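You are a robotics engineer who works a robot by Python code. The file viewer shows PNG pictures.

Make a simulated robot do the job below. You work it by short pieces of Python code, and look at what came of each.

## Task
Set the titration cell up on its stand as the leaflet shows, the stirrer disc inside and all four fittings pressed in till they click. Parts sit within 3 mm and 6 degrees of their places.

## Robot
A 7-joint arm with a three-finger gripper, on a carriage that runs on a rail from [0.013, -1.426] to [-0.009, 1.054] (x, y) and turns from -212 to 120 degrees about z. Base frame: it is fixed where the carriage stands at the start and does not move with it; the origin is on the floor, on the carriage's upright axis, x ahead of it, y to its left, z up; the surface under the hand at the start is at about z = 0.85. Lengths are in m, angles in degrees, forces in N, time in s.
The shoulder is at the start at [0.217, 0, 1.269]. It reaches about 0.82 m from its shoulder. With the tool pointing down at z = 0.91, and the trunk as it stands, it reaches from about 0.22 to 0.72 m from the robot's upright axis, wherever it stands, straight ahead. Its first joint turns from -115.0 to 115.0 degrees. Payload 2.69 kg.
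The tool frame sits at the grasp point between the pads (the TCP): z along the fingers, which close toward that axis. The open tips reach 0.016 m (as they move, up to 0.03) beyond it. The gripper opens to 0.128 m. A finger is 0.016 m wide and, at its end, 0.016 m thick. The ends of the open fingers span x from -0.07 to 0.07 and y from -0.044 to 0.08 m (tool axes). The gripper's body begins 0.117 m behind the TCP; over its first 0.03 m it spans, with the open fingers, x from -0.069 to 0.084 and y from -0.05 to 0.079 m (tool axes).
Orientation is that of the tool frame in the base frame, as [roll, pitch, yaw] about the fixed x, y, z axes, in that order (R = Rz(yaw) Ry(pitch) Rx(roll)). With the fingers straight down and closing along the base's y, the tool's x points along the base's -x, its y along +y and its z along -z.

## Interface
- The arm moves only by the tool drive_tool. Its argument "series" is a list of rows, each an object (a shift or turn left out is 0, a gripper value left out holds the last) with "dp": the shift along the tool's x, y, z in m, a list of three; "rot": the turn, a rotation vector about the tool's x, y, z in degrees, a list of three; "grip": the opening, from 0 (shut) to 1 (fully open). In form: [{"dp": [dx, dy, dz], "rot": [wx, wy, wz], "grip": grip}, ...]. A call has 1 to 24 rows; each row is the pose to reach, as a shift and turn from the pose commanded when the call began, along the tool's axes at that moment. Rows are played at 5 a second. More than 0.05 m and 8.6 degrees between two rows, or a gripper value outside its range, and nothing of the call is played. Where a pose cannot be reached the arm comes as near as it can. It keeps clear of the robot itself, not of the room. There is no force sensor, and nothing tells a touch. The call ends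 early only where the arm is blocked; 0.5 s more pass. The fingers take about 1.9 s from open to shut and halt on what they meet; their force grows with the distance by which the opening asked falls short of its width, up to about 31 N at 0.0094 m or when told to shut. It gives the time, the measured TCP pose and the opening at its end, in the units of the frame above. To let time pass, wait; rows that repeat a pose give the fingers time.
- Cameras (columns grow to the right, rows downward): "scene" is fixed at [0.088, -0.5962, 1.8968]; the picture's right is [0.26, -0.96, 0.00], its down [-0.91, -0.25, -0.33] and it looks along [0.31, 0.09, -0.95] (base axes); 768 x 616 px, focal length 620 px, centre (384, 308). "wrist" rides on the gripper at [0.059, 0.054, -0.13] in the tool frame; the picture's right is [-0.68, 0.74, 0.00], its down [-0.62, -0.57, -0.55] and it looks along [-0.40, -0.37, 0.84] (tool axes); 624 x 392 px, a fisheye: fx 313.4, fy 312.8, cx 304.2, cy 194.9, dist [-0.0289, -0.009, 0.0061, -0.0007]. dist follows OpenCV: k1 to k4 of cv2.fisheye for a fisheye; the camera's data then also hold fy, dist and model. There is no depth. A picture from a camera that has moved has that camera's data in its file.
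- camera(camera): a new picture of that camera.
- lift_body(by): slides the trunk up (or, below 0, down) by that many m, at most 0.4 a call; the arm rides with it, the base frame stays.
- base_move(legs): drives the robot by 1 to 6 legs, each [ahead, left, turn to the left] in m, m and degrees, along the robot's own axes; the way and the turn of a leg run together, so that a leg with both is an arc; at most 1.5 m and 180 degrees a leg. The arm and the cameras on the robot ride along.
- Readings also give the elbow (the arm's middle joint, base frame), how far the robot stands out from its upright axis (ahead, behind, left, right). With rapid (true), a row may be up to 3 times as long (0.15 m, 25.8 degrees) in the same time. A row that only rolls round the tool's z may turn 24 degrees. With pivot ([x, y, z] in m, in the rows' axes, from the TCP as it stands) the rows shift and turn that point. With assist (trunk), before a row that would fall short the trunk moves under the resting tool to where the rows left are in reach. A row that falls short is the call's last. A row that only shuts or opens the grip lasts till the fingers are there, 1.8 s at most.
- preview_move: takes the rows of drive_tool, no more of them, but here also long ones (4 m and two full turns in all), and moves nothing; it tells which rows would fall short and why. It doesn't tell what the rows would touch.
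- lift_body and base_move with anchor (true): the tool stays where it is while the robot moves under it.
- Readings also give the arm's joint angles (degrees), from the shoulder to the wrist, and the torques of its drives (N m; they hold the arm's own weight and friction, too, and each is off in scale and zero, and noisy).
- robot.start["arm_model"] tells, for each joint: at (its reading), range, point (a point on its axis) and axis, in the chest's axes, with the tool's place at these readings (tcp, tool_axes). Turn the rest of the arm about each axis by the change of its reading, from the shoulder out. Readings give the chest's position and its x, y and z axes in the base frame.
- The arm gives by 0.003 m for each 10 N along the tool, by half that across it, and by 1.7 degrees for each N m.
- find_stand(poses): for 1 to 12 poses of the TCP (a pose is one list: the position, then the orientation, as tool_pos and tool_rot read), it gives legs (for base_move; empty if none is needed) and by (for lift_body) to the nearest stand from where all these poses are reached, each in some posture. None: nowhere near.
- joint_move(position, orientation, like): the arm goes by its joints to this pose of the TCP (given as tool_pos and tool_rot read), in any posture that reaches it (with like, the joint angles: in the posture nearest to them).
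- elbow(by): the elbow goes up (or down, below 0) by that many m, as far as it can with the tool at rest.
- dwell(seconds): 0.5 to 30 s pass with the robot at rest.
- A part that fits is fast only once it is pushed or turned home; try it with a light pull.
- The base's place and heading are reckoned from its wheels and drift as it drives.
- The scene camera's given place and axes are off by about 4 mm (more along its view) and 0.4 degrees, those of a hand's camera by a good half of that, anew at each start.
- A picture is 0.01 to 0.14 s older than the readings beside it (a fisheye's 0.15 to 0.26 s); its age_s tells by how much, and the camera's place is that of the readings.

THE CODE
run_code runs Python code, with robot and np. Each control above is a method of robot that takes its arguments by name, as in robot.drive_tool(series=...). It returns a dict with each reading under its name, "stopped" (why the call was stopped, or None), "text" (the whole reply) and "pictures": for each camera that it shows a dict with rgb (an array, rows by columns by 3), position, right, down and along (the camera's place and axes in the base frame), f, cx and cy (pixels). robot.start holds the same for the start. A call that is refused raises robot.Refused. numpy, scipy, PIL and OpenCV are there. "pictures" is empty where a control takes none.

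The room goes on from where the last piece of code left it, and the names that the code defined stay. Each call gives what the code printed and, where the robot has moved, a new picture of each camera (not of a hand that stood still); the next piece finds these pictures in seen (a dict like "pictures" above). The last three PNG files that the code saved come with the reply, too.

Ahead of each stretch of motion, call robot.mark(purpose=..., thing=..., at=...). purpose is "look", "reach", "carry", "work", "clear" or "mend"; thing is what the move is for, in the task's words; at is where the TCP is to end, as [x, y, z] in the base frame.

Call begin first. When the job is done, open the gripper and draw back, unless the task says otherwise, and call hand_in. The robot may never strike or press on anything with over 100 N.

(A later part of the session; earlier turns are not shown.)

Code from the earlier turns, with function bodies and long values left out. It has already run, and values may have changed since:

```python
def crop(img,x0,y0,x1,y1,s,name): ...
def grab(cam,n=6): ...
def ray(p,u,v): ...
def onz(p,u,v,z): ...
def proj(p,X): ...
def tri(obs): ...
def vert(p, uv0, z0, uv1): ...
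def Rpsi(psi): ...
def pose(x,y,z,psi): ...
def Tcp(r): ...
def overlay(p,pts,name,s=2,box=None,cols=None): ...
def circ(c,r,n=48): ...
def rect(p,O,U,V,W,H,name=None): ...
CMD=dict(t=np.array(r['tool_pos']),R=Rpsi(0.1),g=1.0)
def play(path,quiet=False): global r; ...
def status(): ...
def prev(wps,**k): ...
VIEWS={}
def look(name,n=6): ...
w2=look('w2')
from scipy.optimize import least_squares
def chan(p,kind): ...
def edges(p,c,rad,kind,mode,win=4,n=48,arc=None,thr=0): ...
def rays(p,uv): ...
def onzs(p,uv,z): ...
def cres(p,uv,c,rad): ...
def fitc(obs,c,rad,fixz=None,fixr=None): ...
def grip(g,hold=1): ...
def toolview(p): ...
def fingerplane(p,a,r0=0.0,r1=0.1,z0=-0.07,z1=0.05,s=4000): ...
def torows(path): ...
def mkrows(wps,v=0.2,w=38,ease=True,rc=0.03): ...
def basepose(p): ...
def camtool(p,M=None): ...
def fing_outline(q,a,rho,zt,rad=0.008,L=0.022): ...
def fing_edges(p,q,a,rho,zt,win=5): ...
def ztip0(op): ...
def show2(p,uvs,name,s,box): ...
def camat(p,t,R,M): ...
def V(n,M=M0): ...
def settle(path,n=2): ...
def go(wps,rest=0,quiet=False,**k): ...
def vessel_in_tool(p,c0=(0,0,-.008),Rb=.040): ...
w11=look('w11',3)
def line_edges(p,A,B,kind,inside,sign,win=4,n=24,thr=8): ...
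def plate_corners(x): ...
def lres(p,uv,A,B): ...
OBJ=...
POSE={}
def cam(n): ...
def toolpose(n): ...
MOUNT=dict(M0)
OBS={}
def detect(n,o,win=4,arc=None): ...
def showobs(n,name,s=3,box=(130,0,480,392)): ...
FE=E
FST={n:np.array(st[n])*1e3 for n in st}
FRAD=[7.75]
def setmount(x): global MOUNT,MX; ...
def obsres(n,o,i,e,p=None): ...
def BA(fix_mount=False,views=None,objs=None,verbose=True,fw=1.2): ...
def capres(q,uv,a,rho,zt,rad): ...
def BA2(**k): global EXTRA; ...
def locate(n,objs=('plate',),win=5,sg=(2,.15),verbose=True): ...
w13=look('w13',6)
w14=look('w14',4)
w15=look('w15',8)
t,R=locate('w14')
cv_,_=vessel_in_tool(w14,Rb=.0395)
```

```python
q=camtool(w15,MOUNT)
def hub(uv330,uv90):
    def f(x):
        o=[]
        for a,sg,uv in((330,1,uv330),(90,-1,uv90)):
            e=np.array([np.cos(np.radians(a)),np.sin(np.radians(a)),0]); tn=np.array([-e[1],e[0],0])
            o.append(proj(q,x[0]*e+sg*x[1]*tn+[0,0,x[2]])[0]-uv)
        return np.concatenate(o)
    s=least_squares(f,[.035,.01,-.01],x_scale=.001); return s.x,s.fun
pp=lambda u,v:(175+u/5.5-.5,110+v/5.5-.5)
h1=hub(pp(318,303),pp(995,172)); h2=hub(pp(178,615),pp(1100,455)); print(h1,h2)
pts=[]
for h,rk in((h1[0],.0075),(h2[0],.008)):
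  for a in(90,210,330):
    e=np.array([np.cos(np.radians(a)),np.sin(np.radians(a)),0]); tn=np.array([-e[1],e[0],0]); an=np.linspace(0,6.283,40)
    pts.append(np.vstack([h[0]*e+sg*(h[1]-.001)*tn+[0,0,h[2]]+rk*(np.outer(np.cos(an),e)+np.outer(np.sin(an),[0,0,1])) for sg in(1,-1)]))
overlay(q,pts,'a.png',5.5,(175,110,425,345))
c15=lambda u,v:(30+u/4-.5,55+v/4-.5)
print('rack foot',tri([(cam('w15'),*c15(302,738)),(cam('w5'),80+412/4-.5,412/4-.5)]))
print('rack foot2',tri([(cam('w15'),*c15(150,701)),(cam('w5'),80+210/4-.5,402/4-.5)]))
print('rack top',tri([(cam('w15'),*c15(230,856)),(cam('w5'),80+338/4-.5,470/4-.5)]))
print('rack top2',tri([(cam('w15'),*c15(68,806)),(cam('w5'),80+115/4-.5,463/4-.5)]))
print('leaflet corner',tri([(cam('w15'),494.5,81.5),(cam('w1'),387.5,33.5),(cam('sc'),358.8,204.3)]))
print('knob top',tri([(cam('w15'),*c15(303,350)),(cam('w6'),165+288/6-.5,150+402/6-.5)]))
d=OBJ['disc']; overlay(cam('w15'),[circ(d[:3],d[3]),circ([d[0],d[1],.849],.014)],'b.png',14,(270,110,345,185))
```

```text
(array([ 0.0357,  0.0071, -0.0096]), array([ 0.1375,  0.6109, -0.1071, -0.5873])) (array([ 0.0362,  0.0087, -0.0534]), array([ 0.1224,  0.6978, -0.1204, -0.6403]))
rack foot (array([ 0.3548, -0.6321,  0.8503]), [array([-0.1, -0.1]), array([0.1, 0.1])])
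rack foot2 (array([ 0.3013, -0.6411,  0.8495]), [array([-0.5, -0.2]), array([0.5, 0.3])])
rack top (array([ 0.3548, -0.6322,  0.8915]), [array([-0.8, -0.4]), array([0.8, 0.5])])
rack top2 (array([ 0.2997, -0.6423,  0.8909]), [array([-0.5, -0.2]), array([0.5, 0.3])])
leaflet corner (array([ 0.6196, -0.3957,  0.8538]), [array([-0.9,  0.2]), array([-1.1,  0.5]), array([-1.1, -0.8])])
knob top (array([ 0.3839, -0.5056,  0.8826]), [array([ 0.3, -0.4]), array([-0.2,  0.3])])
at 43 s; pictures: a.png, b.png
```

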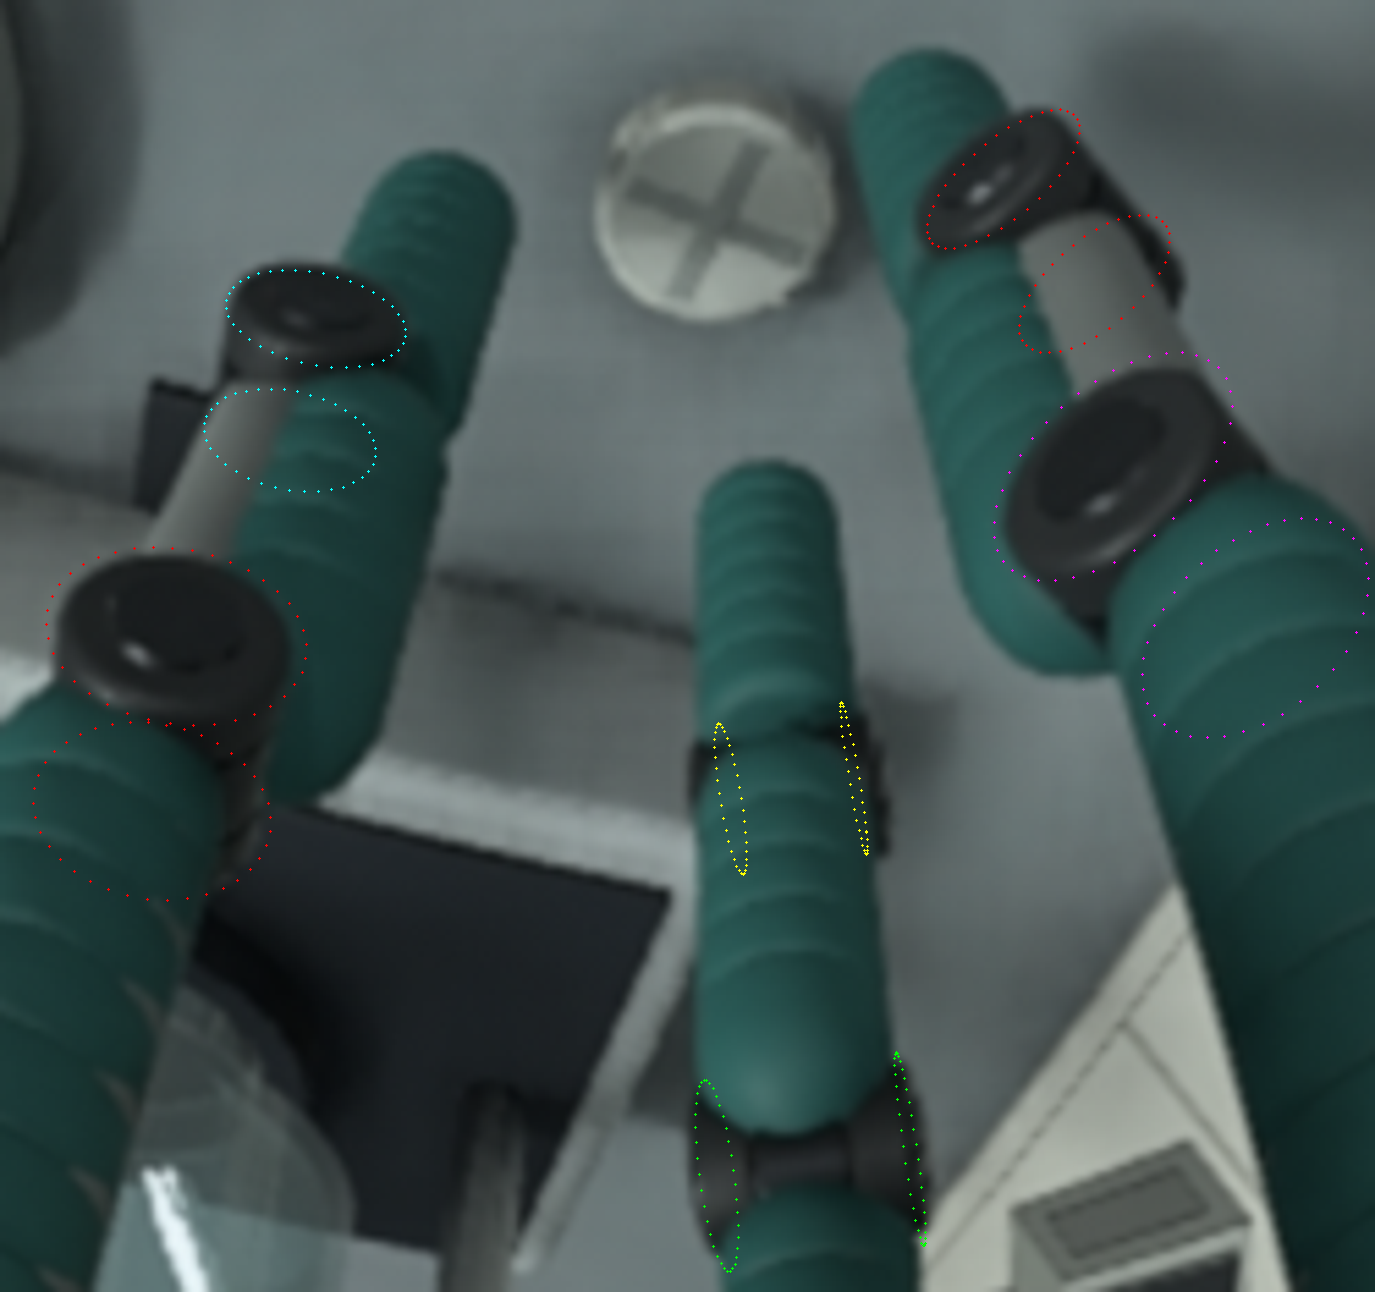

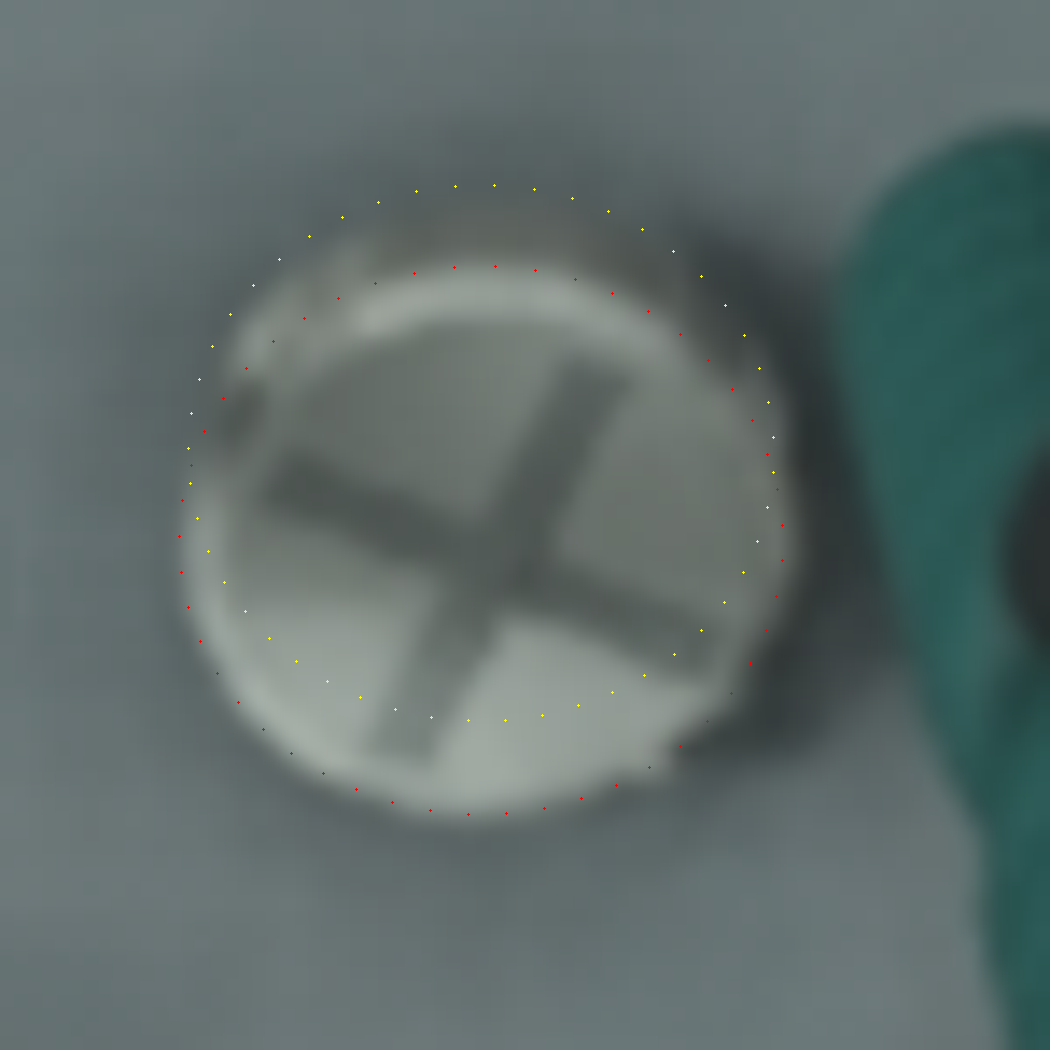

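```python
q=camtool(w13,MOUNT); q['rgb']=np.clip((w13['rgb'].astype(float)-35)*2.6,0,255).astype(np.uint8)
cb,_=vessel_in_tool(w13,Rb=.0395); print(cb)
def onaxis(p,e,z0,r0,c=(0,0)):
    s=least_squares(lambda x:cres(p,e,[c[0],c[1],x[0]],x[1]),[z0,r0],loss='soft_l1',f_scale=.3,x_scale=.001); return s.x,np.std(s.fun),len(e)
c2=cb[:2]
q0=camtool(w13,MOUNT)
e_in=edges(q0,[*c2,-.0135],.037,'gray',1,win=4,n=90,arc=[(0,85)],thr=2); print('rim inner near',onaxis(q0,e_in,-.013,.037,c2))
for rr in(.0365,.037,.0375,.038):
    s=least_squares(lambda x:cres(q0,e_in,[*c2,x[0]],rr),[-.013],x_scale=.001); print(rr,s.x,np.std(s.fun))
q1=camtool(w11,MOUNT)
e_c=edges(q1,[*c2,.031],.0375,'gray',-1,win=4,n=90,arc=[(130,320)],thr=.6); print('cone top',onaxis(q1,e_c,.03,.037,c2))
e_o=edges(q0,[*c2,.031],.040,'gray',-1,win=4,n=90,arc=[(-15,100)],thr=2); print('outer knee',onaxis(q0,e_o,.03,.04,c2))
e_f=edges(q0,[*c2,.058],.021,'gray',1,win=3,n=90,arc=[(130,320)],thr=1); print('floor',onaxis(q0,e_f,.058,.021,c2))
e_t=edges(q1,[*c2,-.0135],.0395,'gray',-1,win=2.5,n=90,arc=[(170,200),(225,280)],thr=.3); print('rim outer far',onaxis(q1,e_t,-.013,.04,c2))
show2(q,[e_in,e_c,e_o,e_f,e_t],'a.png',6,(215,85,400,275))
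q=camtool(w2,MOUNT); 
crop(np.clip((w11['rgb'].astype(float)-70)*3,0,255).astype(np.uint8),215,180,400,275,8,'b.png')
```

```text
[-0.0002 -0.0002 -0.0092]
rim inner near (array([-0.0155,  0.0368]), np.float64(0.16811509349865544), 22)
0.0365 [-0.0145] 0.21154947267975976
0.037 [-0.0161] 0.1787937972361728
0.0375 [-0.0176] 0.29633233788062996
0.038 [-0.0192] 0.45205808076756704
cone top (array([0.032 , 0.0373]), np.float64(1.1162481046637087), 46)
outer knee (array([0.0339, 0.0394]), np.float64(0.6927763474724616), 29)
floor (array([0.0605, 0.0223]), np.float64(0.7195442969893752), 48)
rim outer far (array([-0.0147,  0.0384]), np.float64(1.6612475605657373), 13)
at 43 s; pictures: a.png, b.png
```

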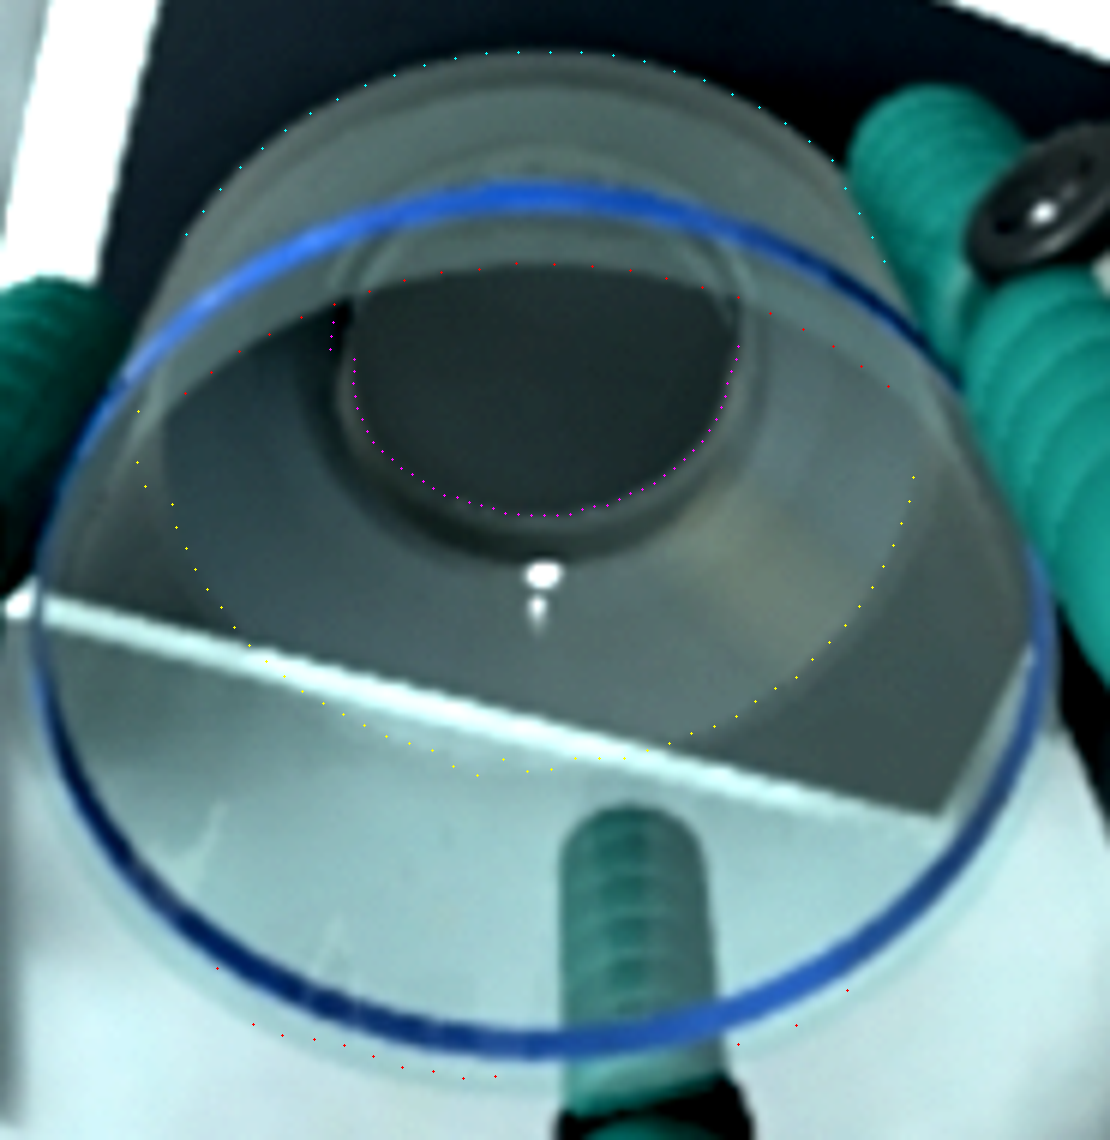

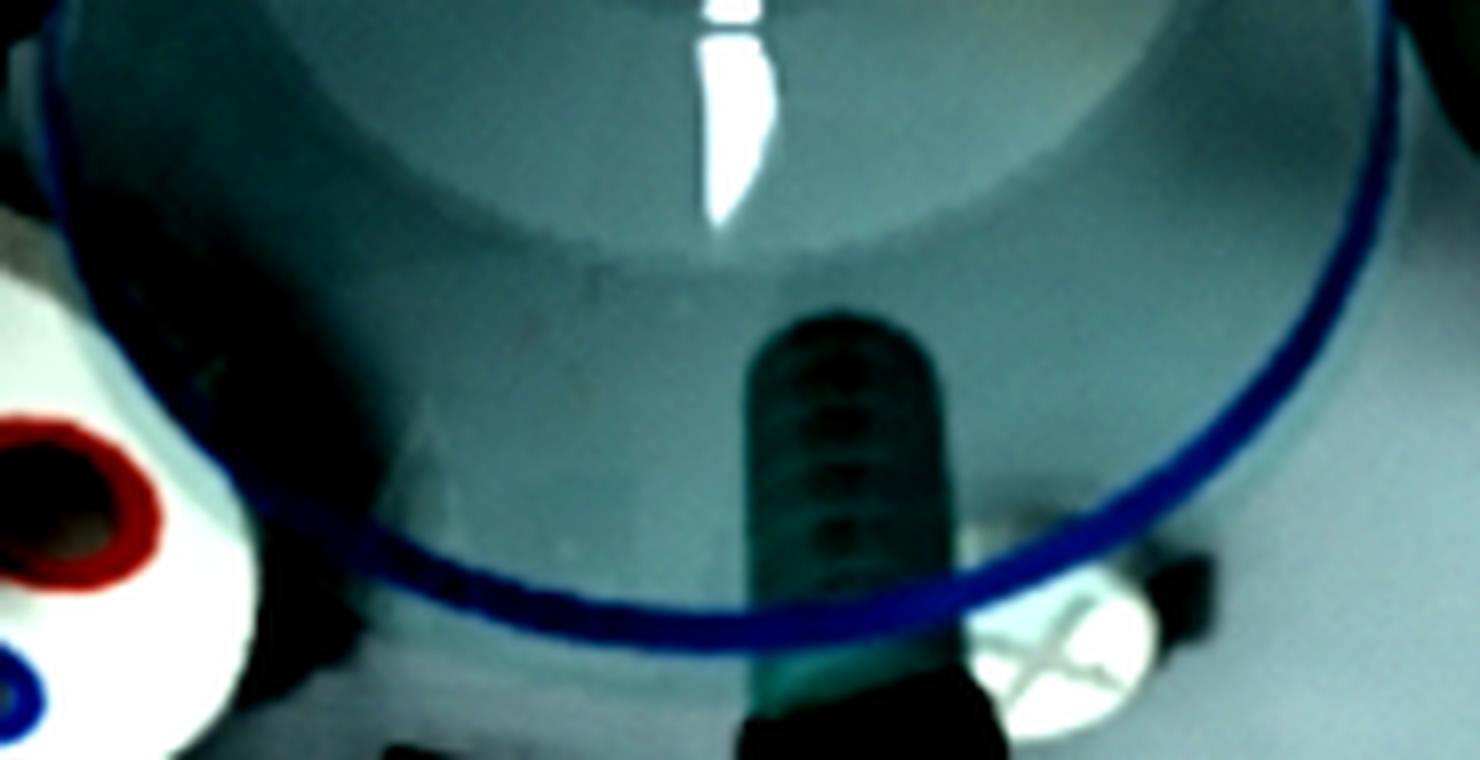

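```python
go([([0.5118,-0.4878,0.895],None,0.285,0.06),([0.5118,-0.4878,0.8825],None,None,0.03)],v=0.06,rc=0.004,rest=2)
w16=look('w16',6)
t,R=locate('w16',('plate','red','green','blue','orange'))
p=cam('w16'); d=OBJ['disc']; e=edges(p,d[:3],d[3],'R',-1,win=3,thr=4,n=48); cd,rd,sd=fitc([(p,e)],d[:3],d[3],fixz=d[2]); print(cd,rd,sd,len(e),'in tool',R.inv().apply(cd-t))
show2(w16,[e],'a.png',9,(240,110,380,240))
```

```text
t 44.9 cmd [ 0.5118 -0.4878  0.8825] meas-cmd mm [ 0.9  0.4 -0.5] rot err [ 0.05  0.09 -0.1 ] open 0.0368 q [-24.3, 46.1, 61.8, 111.9, -2.0, 7.4, 6.8] tq [-0.52, -0.11, -14.09, -0.93, 0.06, 0.0, 0.0] chest [0.0044, -0.4304, 1.2849]
w16 tool [ 0.5128 -0.4866  0.8822] -cmd mm [ 1.   1.2 -0.3] rot-cmd [ 0.11  0.09 -0.05] corr [0.35 1.1  0.14 0.12 0.02 0.04] rms 0.38
[ 0.5118 -0.4865  0.8594] 0.013887450034783014 0.7911039329354228 43 in tool [ 0.0009 -0.0005  0.0228]
at 45 s; pictures: scene, wrist, a.png
```

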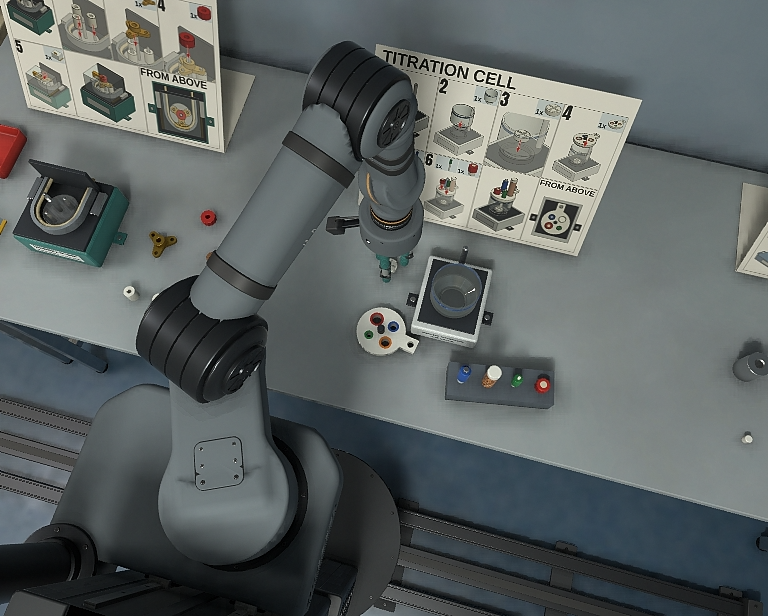

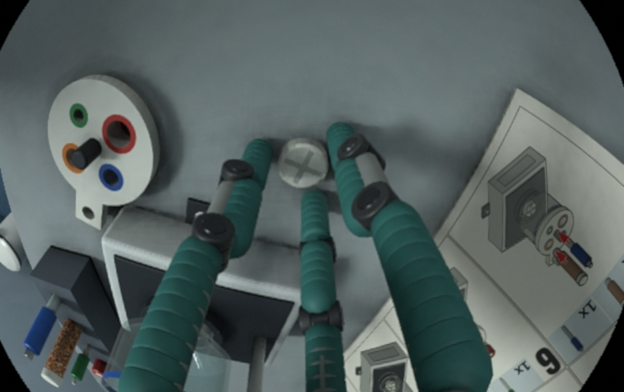

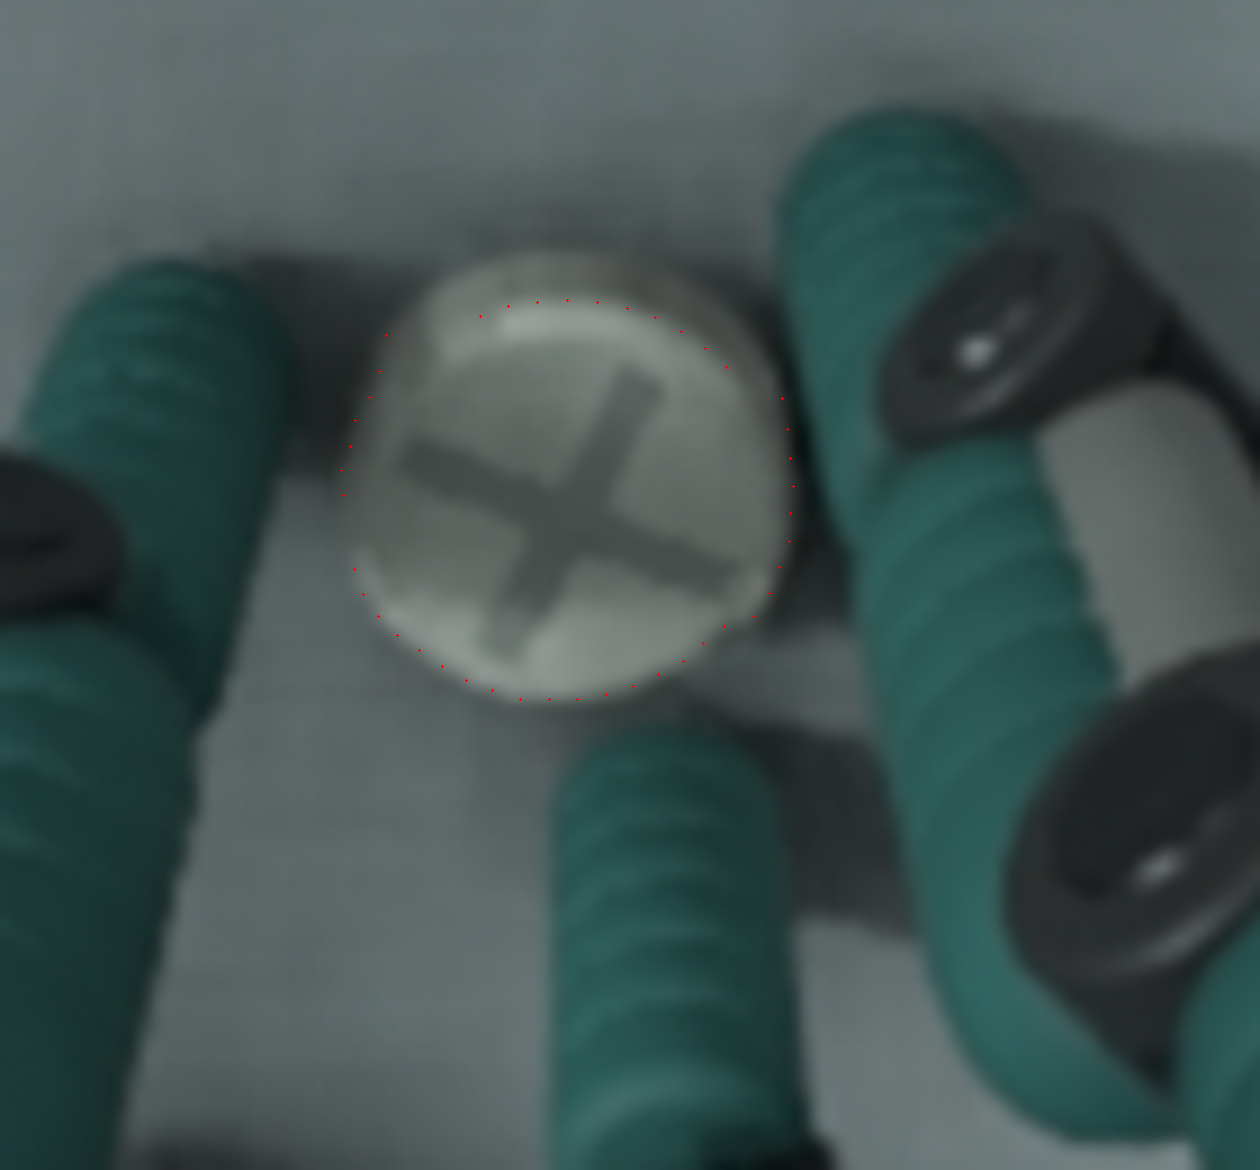

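```python
play([(np.array([0.5110,-0.4878,0.8821]),CMD['R'],CMD['g'])],quiet=True)
grip(0.14)
w17=look('w17',4)
robot.mark(purpose="carry",thing="stirrer disc",at=[0.4605,-0.6123,0.943])
go([([0.5110,-0.4878,0.90],None,None)],v=0.06,rest=1)
w18=look('w18',4)
a=np.hstack([w17['rgb'][110:240,240:380],w18['rgb'][110:240,240:380]]); crop(a,0,0,280,130,5.5,'a.png')
```

```text
t 46.3 cmd [ 0.511  -0.4878  0.8821] meas-cmd mm [ 0.1  1.1 -1.1] rot err [ 0.05  0.09 -0.1 ] open 0.0276 q [-24.4, 46.2, 61.7, 112.2, -1.9, 7.1, 6.8] tq [-0.65, -0.29, -13.53, -1.08, 0.05, 0.04, -0.03] chest [0.0044, -0.4304, 1.2849]
t 47.4 cmd [ 0.511  -0.4878  0.9   ] meas-cmd mm [-0.2  1.7 -1.1] rot err [ 0.05  0.09 -0.1 ] open 0.0276 q [-24.4, 46.3, 58.4, 114.0, -2.3, 8.8, 6.2] tq [-0.58, -0.42, -13.46, -1.07, -0.01, 0.11, -0.02] chest [0.0044, -0.4305, 1.2849]
at 47 s; pictures: scene, wrist, a.png
```

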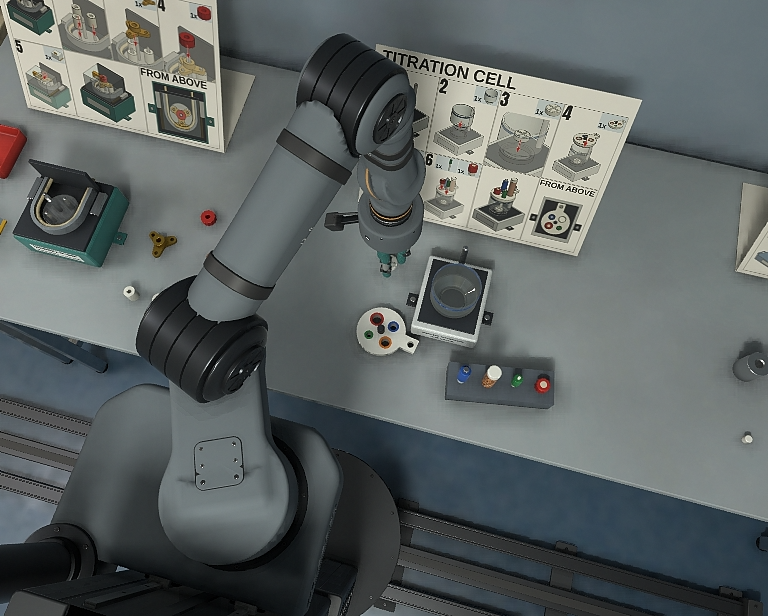

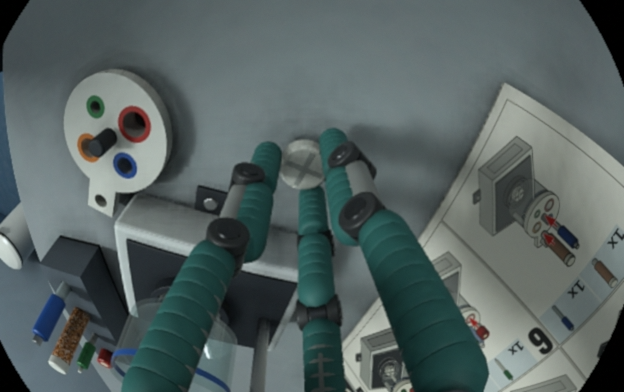

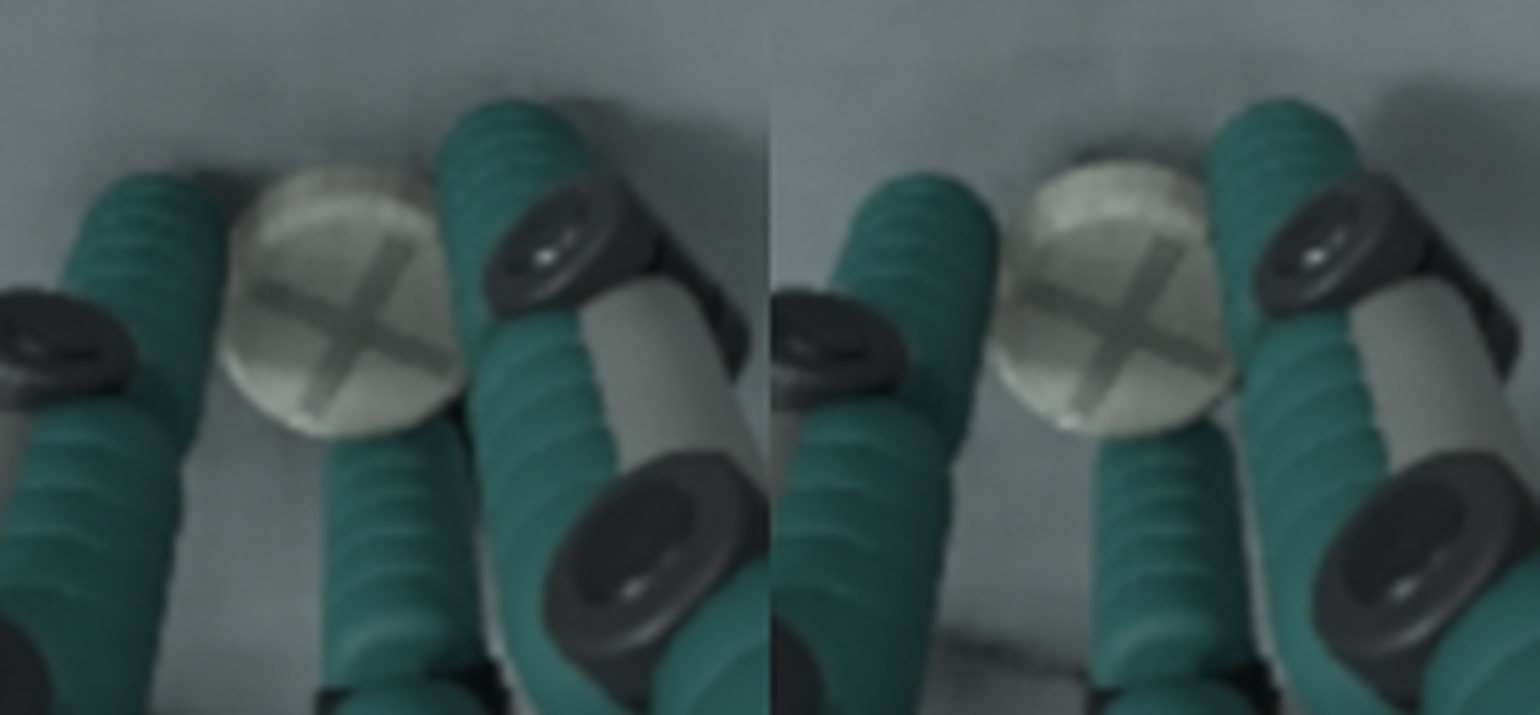

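```python
go([([0.507,-0.495,1.022],None,None),([0.4600,-0.6129,1.026],None,None),([0.4600,-0.6129,0.978],None,None,0.07)],v=0.15,rc=0.015,rest=2)
w19=look('w19',8)
t,R=locate('w19')
crop(w19['rgb'],180,40,450,320,4.5,'a.png')
```

```text
t 50.7 cmd [ 0.46   -0.6129  0.978 ] meas-cmd mm [-0.5 -1.3  0. ] rot err [ 0.05  0.09 -0.1 ] open 0.0276 q [-11.1, 52.6, 43.0, 120.1, -5.0, 19.5, -16.0] tq [-0.52, -0.22, -12.8, -1.9, 0.06, 0.17, 0.0] chest [0.0043, -0.4304, 1.2848]
w19 tool [ 0.4595 -0.6135  0.9753] -cmd mm [-0.5 -0.6 -2.7] rot-cmd [ 0.11  0.04 -0.21] corr [-0.7  -0.24 -2.6   0.09  0.02 -0.13] rms 0.64
at 51 s; pictures: scene, wrist, a.png
```

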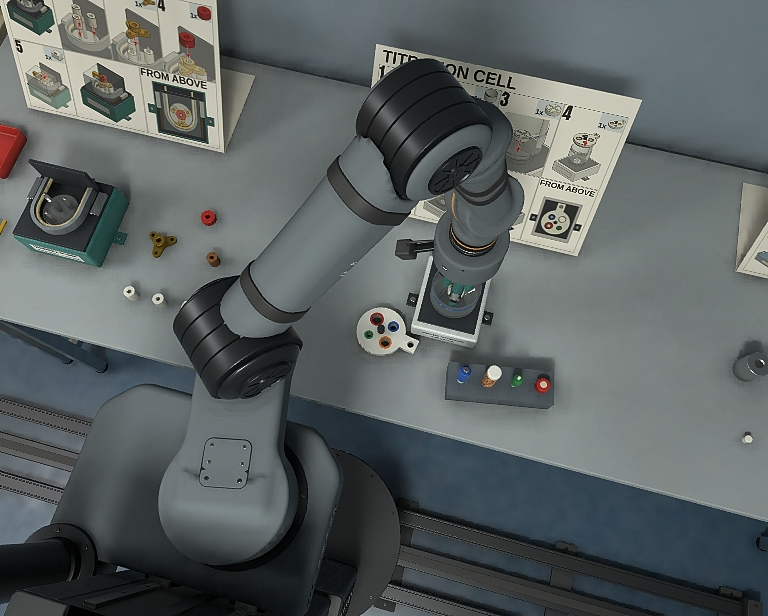

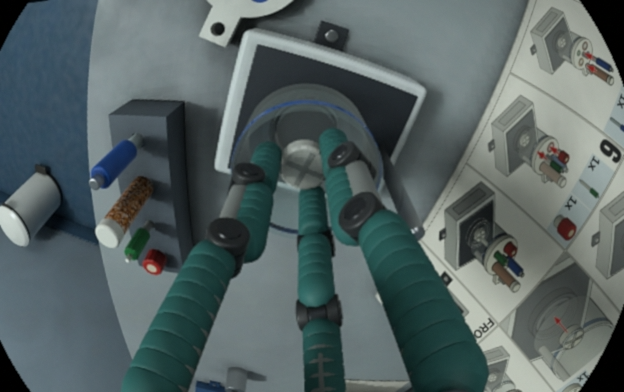

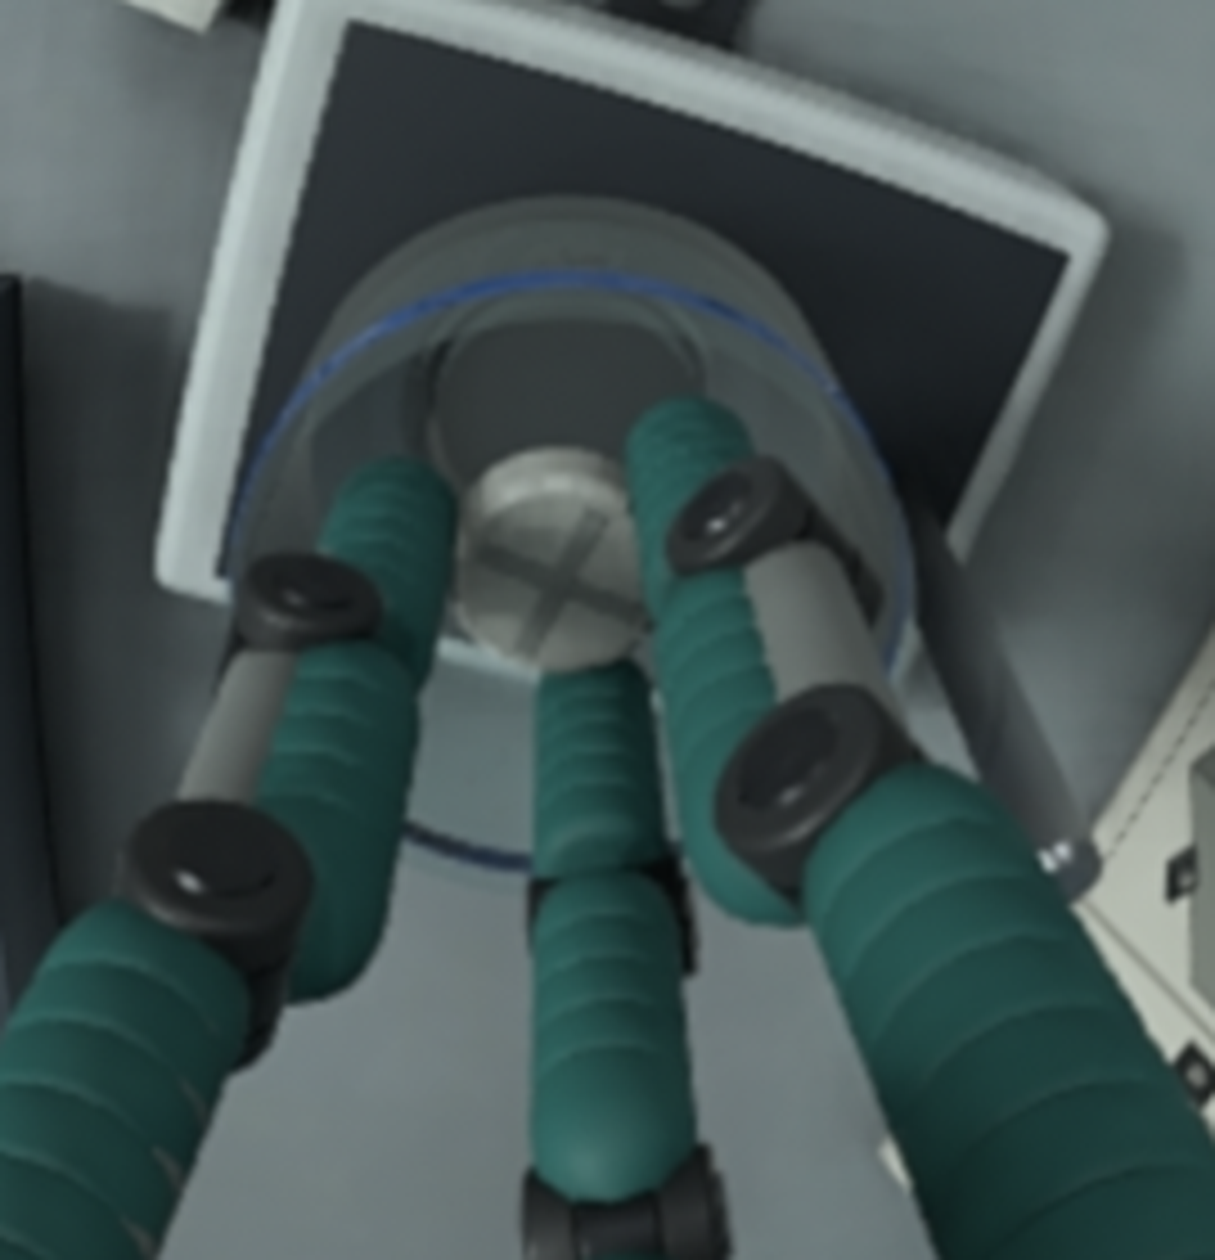

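```python
def band(n,z=None,arc=None,c0=(.4603,-.6124,.9635)):
    p=cam(n); cc=np.array(c0)
    for it in range(2):
        e=edges(p,cc,.0395,'blue',0,win=4,thr=6,n=90,arc=arc); cc,_,sd=fitc([(p,e)],cc,.0395,fixr=.0395,fixz=z)
    t,R=toolpose(n); print(n,'band',cc,'-tool',(cc-t)*1e3,sd,len(e)); return e
band('w14'); e=band('w19',arc=[(20,170),(255,280),(-30,20)]); band('w19',z=.9635,arc=[(20,170),(255,280),(-30,20)])
showobs('w19','a.png',4,(180,0,450,280))
t,R=toolpose('w19'); pts=[circ([.4603,-.6124,.9697],.037,120)]
for a in(90,210,330):
    e_=np.array([np.cos(np.radians(a)),np.sin(np.radians(a)),0]); tn=np.array([-e_[1],e_[0],0]); an=np.linspace(0,6.283,50)
    pts.append(t+R.apply(np.vstack([.0286*e_+sg*.008*tn+[0,0,-.007]+.007*(np.outer(np.cos(an),e_)+np.outer(np.sin(an),[0,0,1])) for sg in(1,-1)])))
overlay(cam('w19'),pts,'b.png',7,(215,90,405,270))
```

```text
w14 band [ 0.4604 -0.6124  0.9638] -tool [ 0.0008  0.0074 11.396 ] 0.460978366232583 87
w19 band [ 0.4602 -0.6125  0.9633] -tool [  0.7141   1.0271 -12.0224] 0.2423126474842392 37
w19 band [ 0.4601 -0.6125  0.9635] -tool [  0.6856   1.0616 -11.8   ] 0.27455291560038964 37
at 51 s; pictures: a.png, b.png
```

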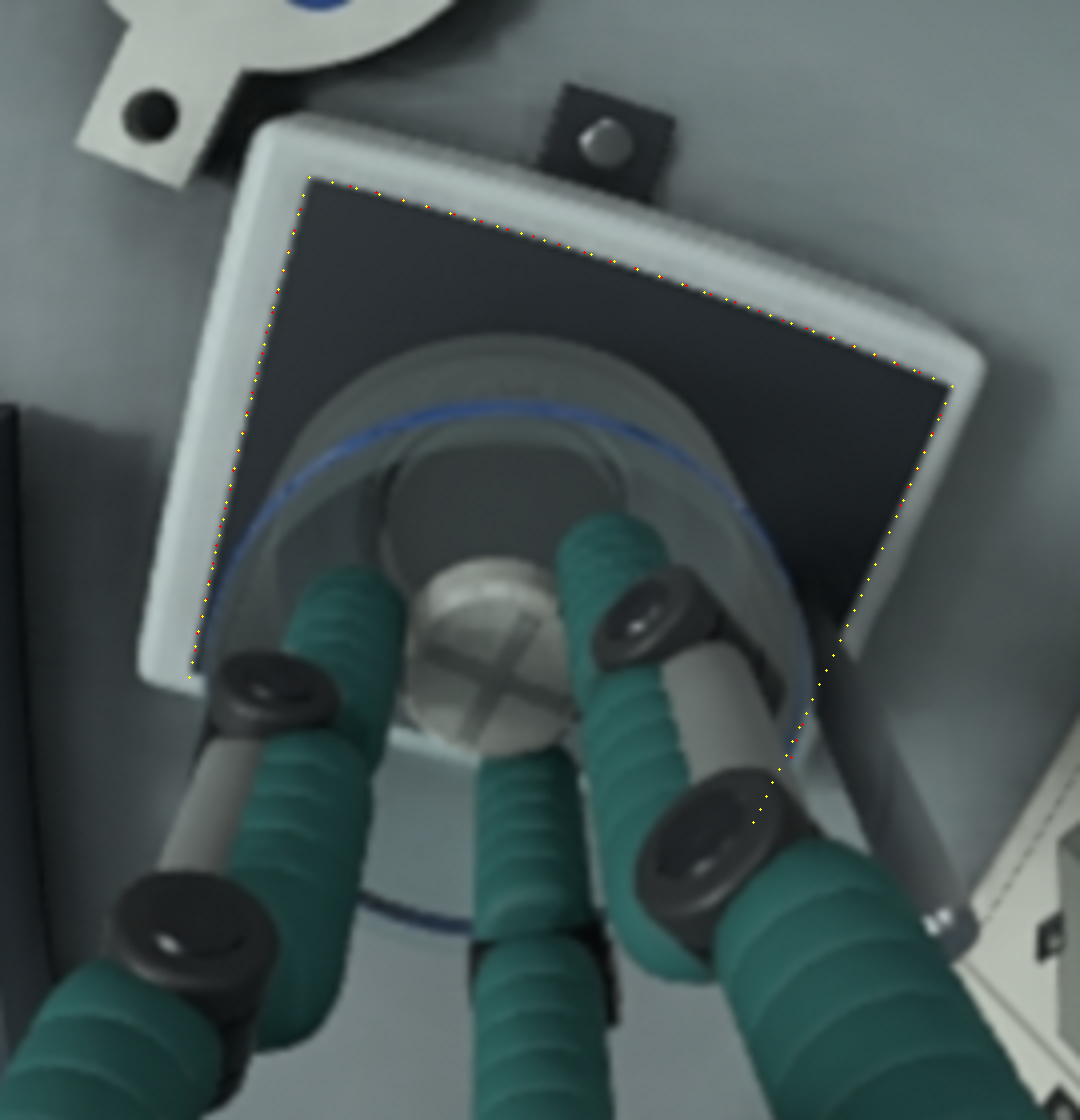

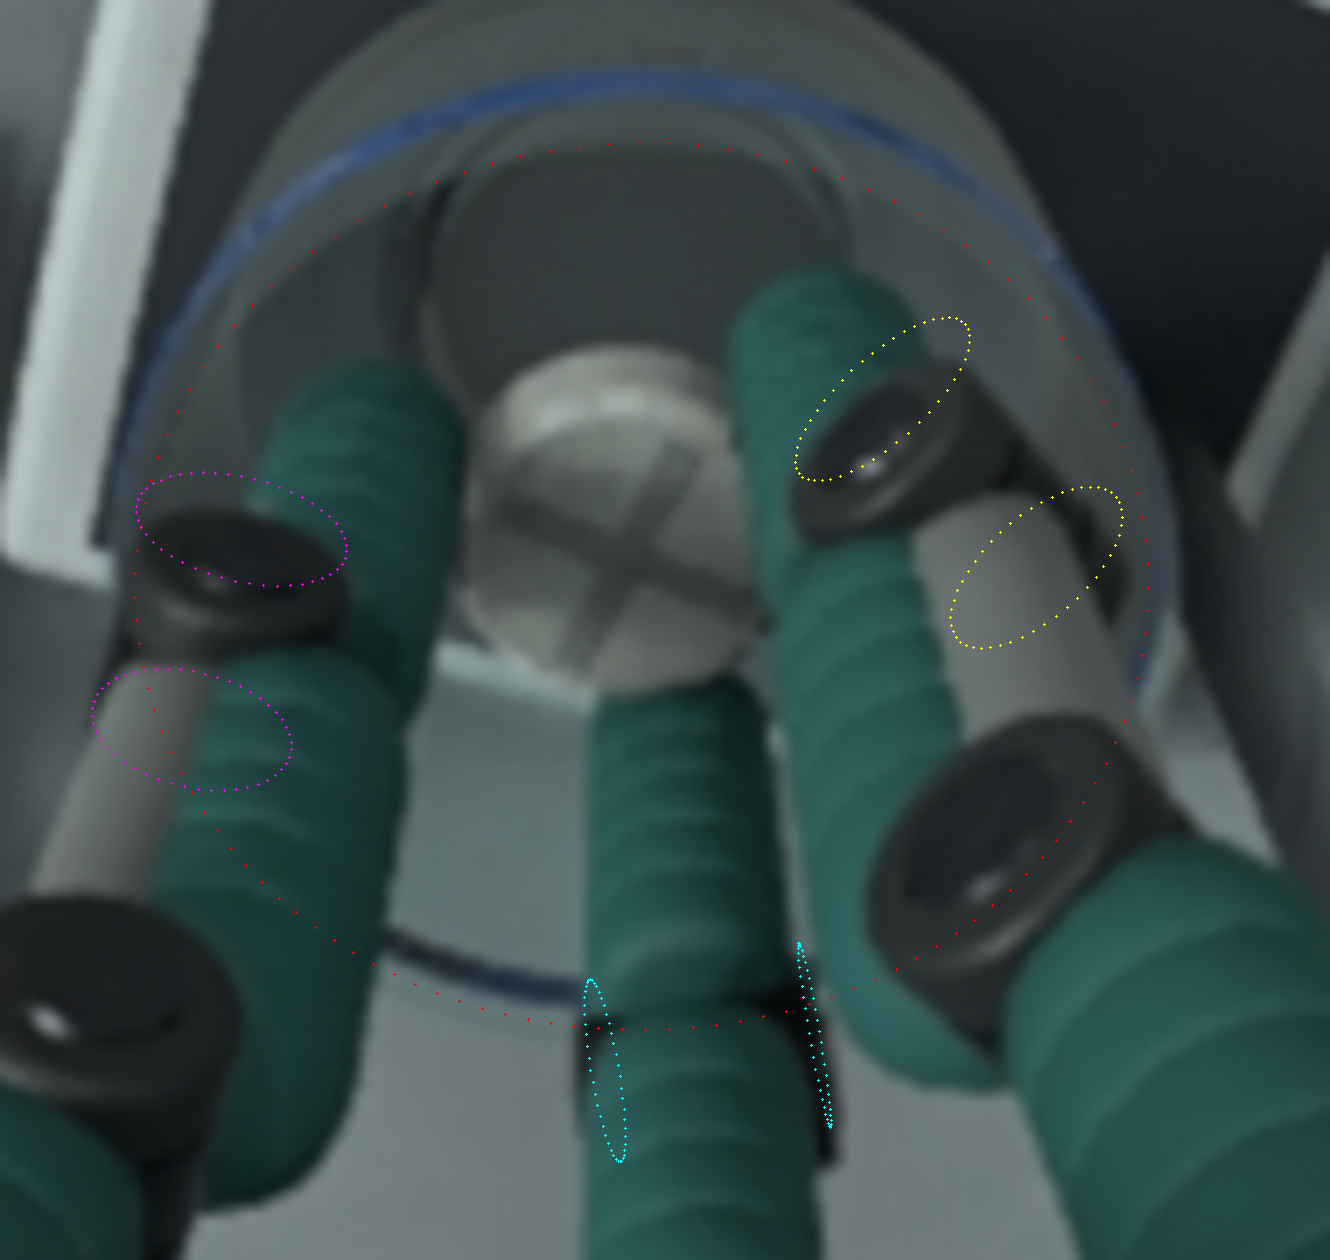

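```python
pts=[]
for a in(90,210,330):
    e_=np.array([np.cos(np.radians(a)),np.sin(np.radians(a)),0]); tn=np.array([-e_[1],e_[0],0]); an=np.linspace(0,6.283,50)
    pts.append(np.vstack([.0283*e_+sg*.0075*tn+[0,0,-.012]+.0066*(np.outer(np.cos(an),e_)+np.outer(np.sin(an),[0,0,1])) for sg in(1,-1)]))
overlay(camtool(w18,MOUNT),pts,'b.png',8,(215,120,395,270))
```

```text
at 51 s; pictures: b.png
```

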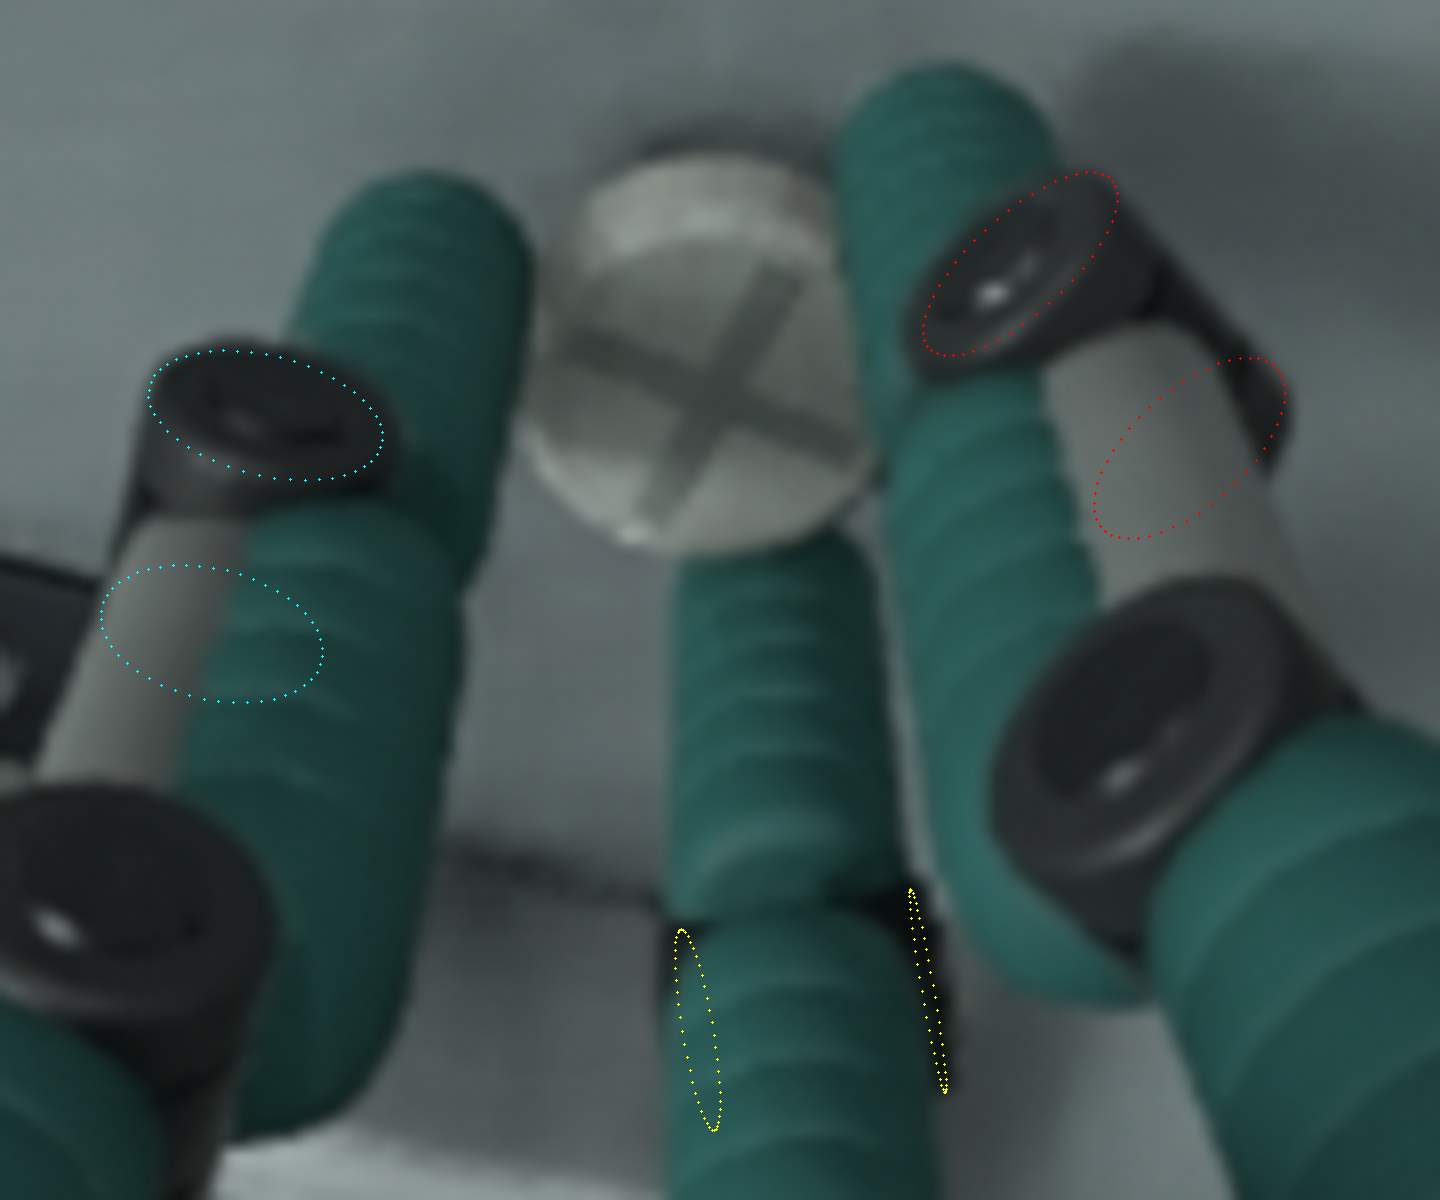

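```python
go([([0.4607,-0.6120,0.970],None,None),([0.4607,-0.6120,0.9455],None,None)],v=0.025,rc=0.002,rest=2)
w20=look('w20',6)
t,R=locate('w20'); band('w20',arc=[(20,170),(255,280),(-30,20)])
crop(w20['rgb'],180,40,450,320,4.5,'a.png')
```

```text
t 53.0 cmd [ 0.4607 -0.612   0.9455] meas-cmd mm [ 0.1 -0.5  0.8] rot err [ 0.09 -0.05 -0.1 ] open 0.0276 q [-11.6, 53.0, 49.1, 118.6, -3.4, 14.3, -14.9] tq [-0.51, -0.52, -11.64, -0.97, 0.15, 0.01, -0.08] chest [0.004, -0.4303, 1.2848]
w20 tool [ 0.4606 -0.6117  0.9453] -cmd mm [-0.1  0.3 -0.2] rot-cmd [ 0.07 -0.05 -0.09] corr [-0.31  0.54 -0.45  0.01 -0.01  0.01] rms 0.21
w20 band [ 0.4604 -0.6121  0.9643] -tool [-0.1295 -0.3944 19.0595] 0.15300850627759352 34
at 53 s; pictures: scene, wrist, a.png
```

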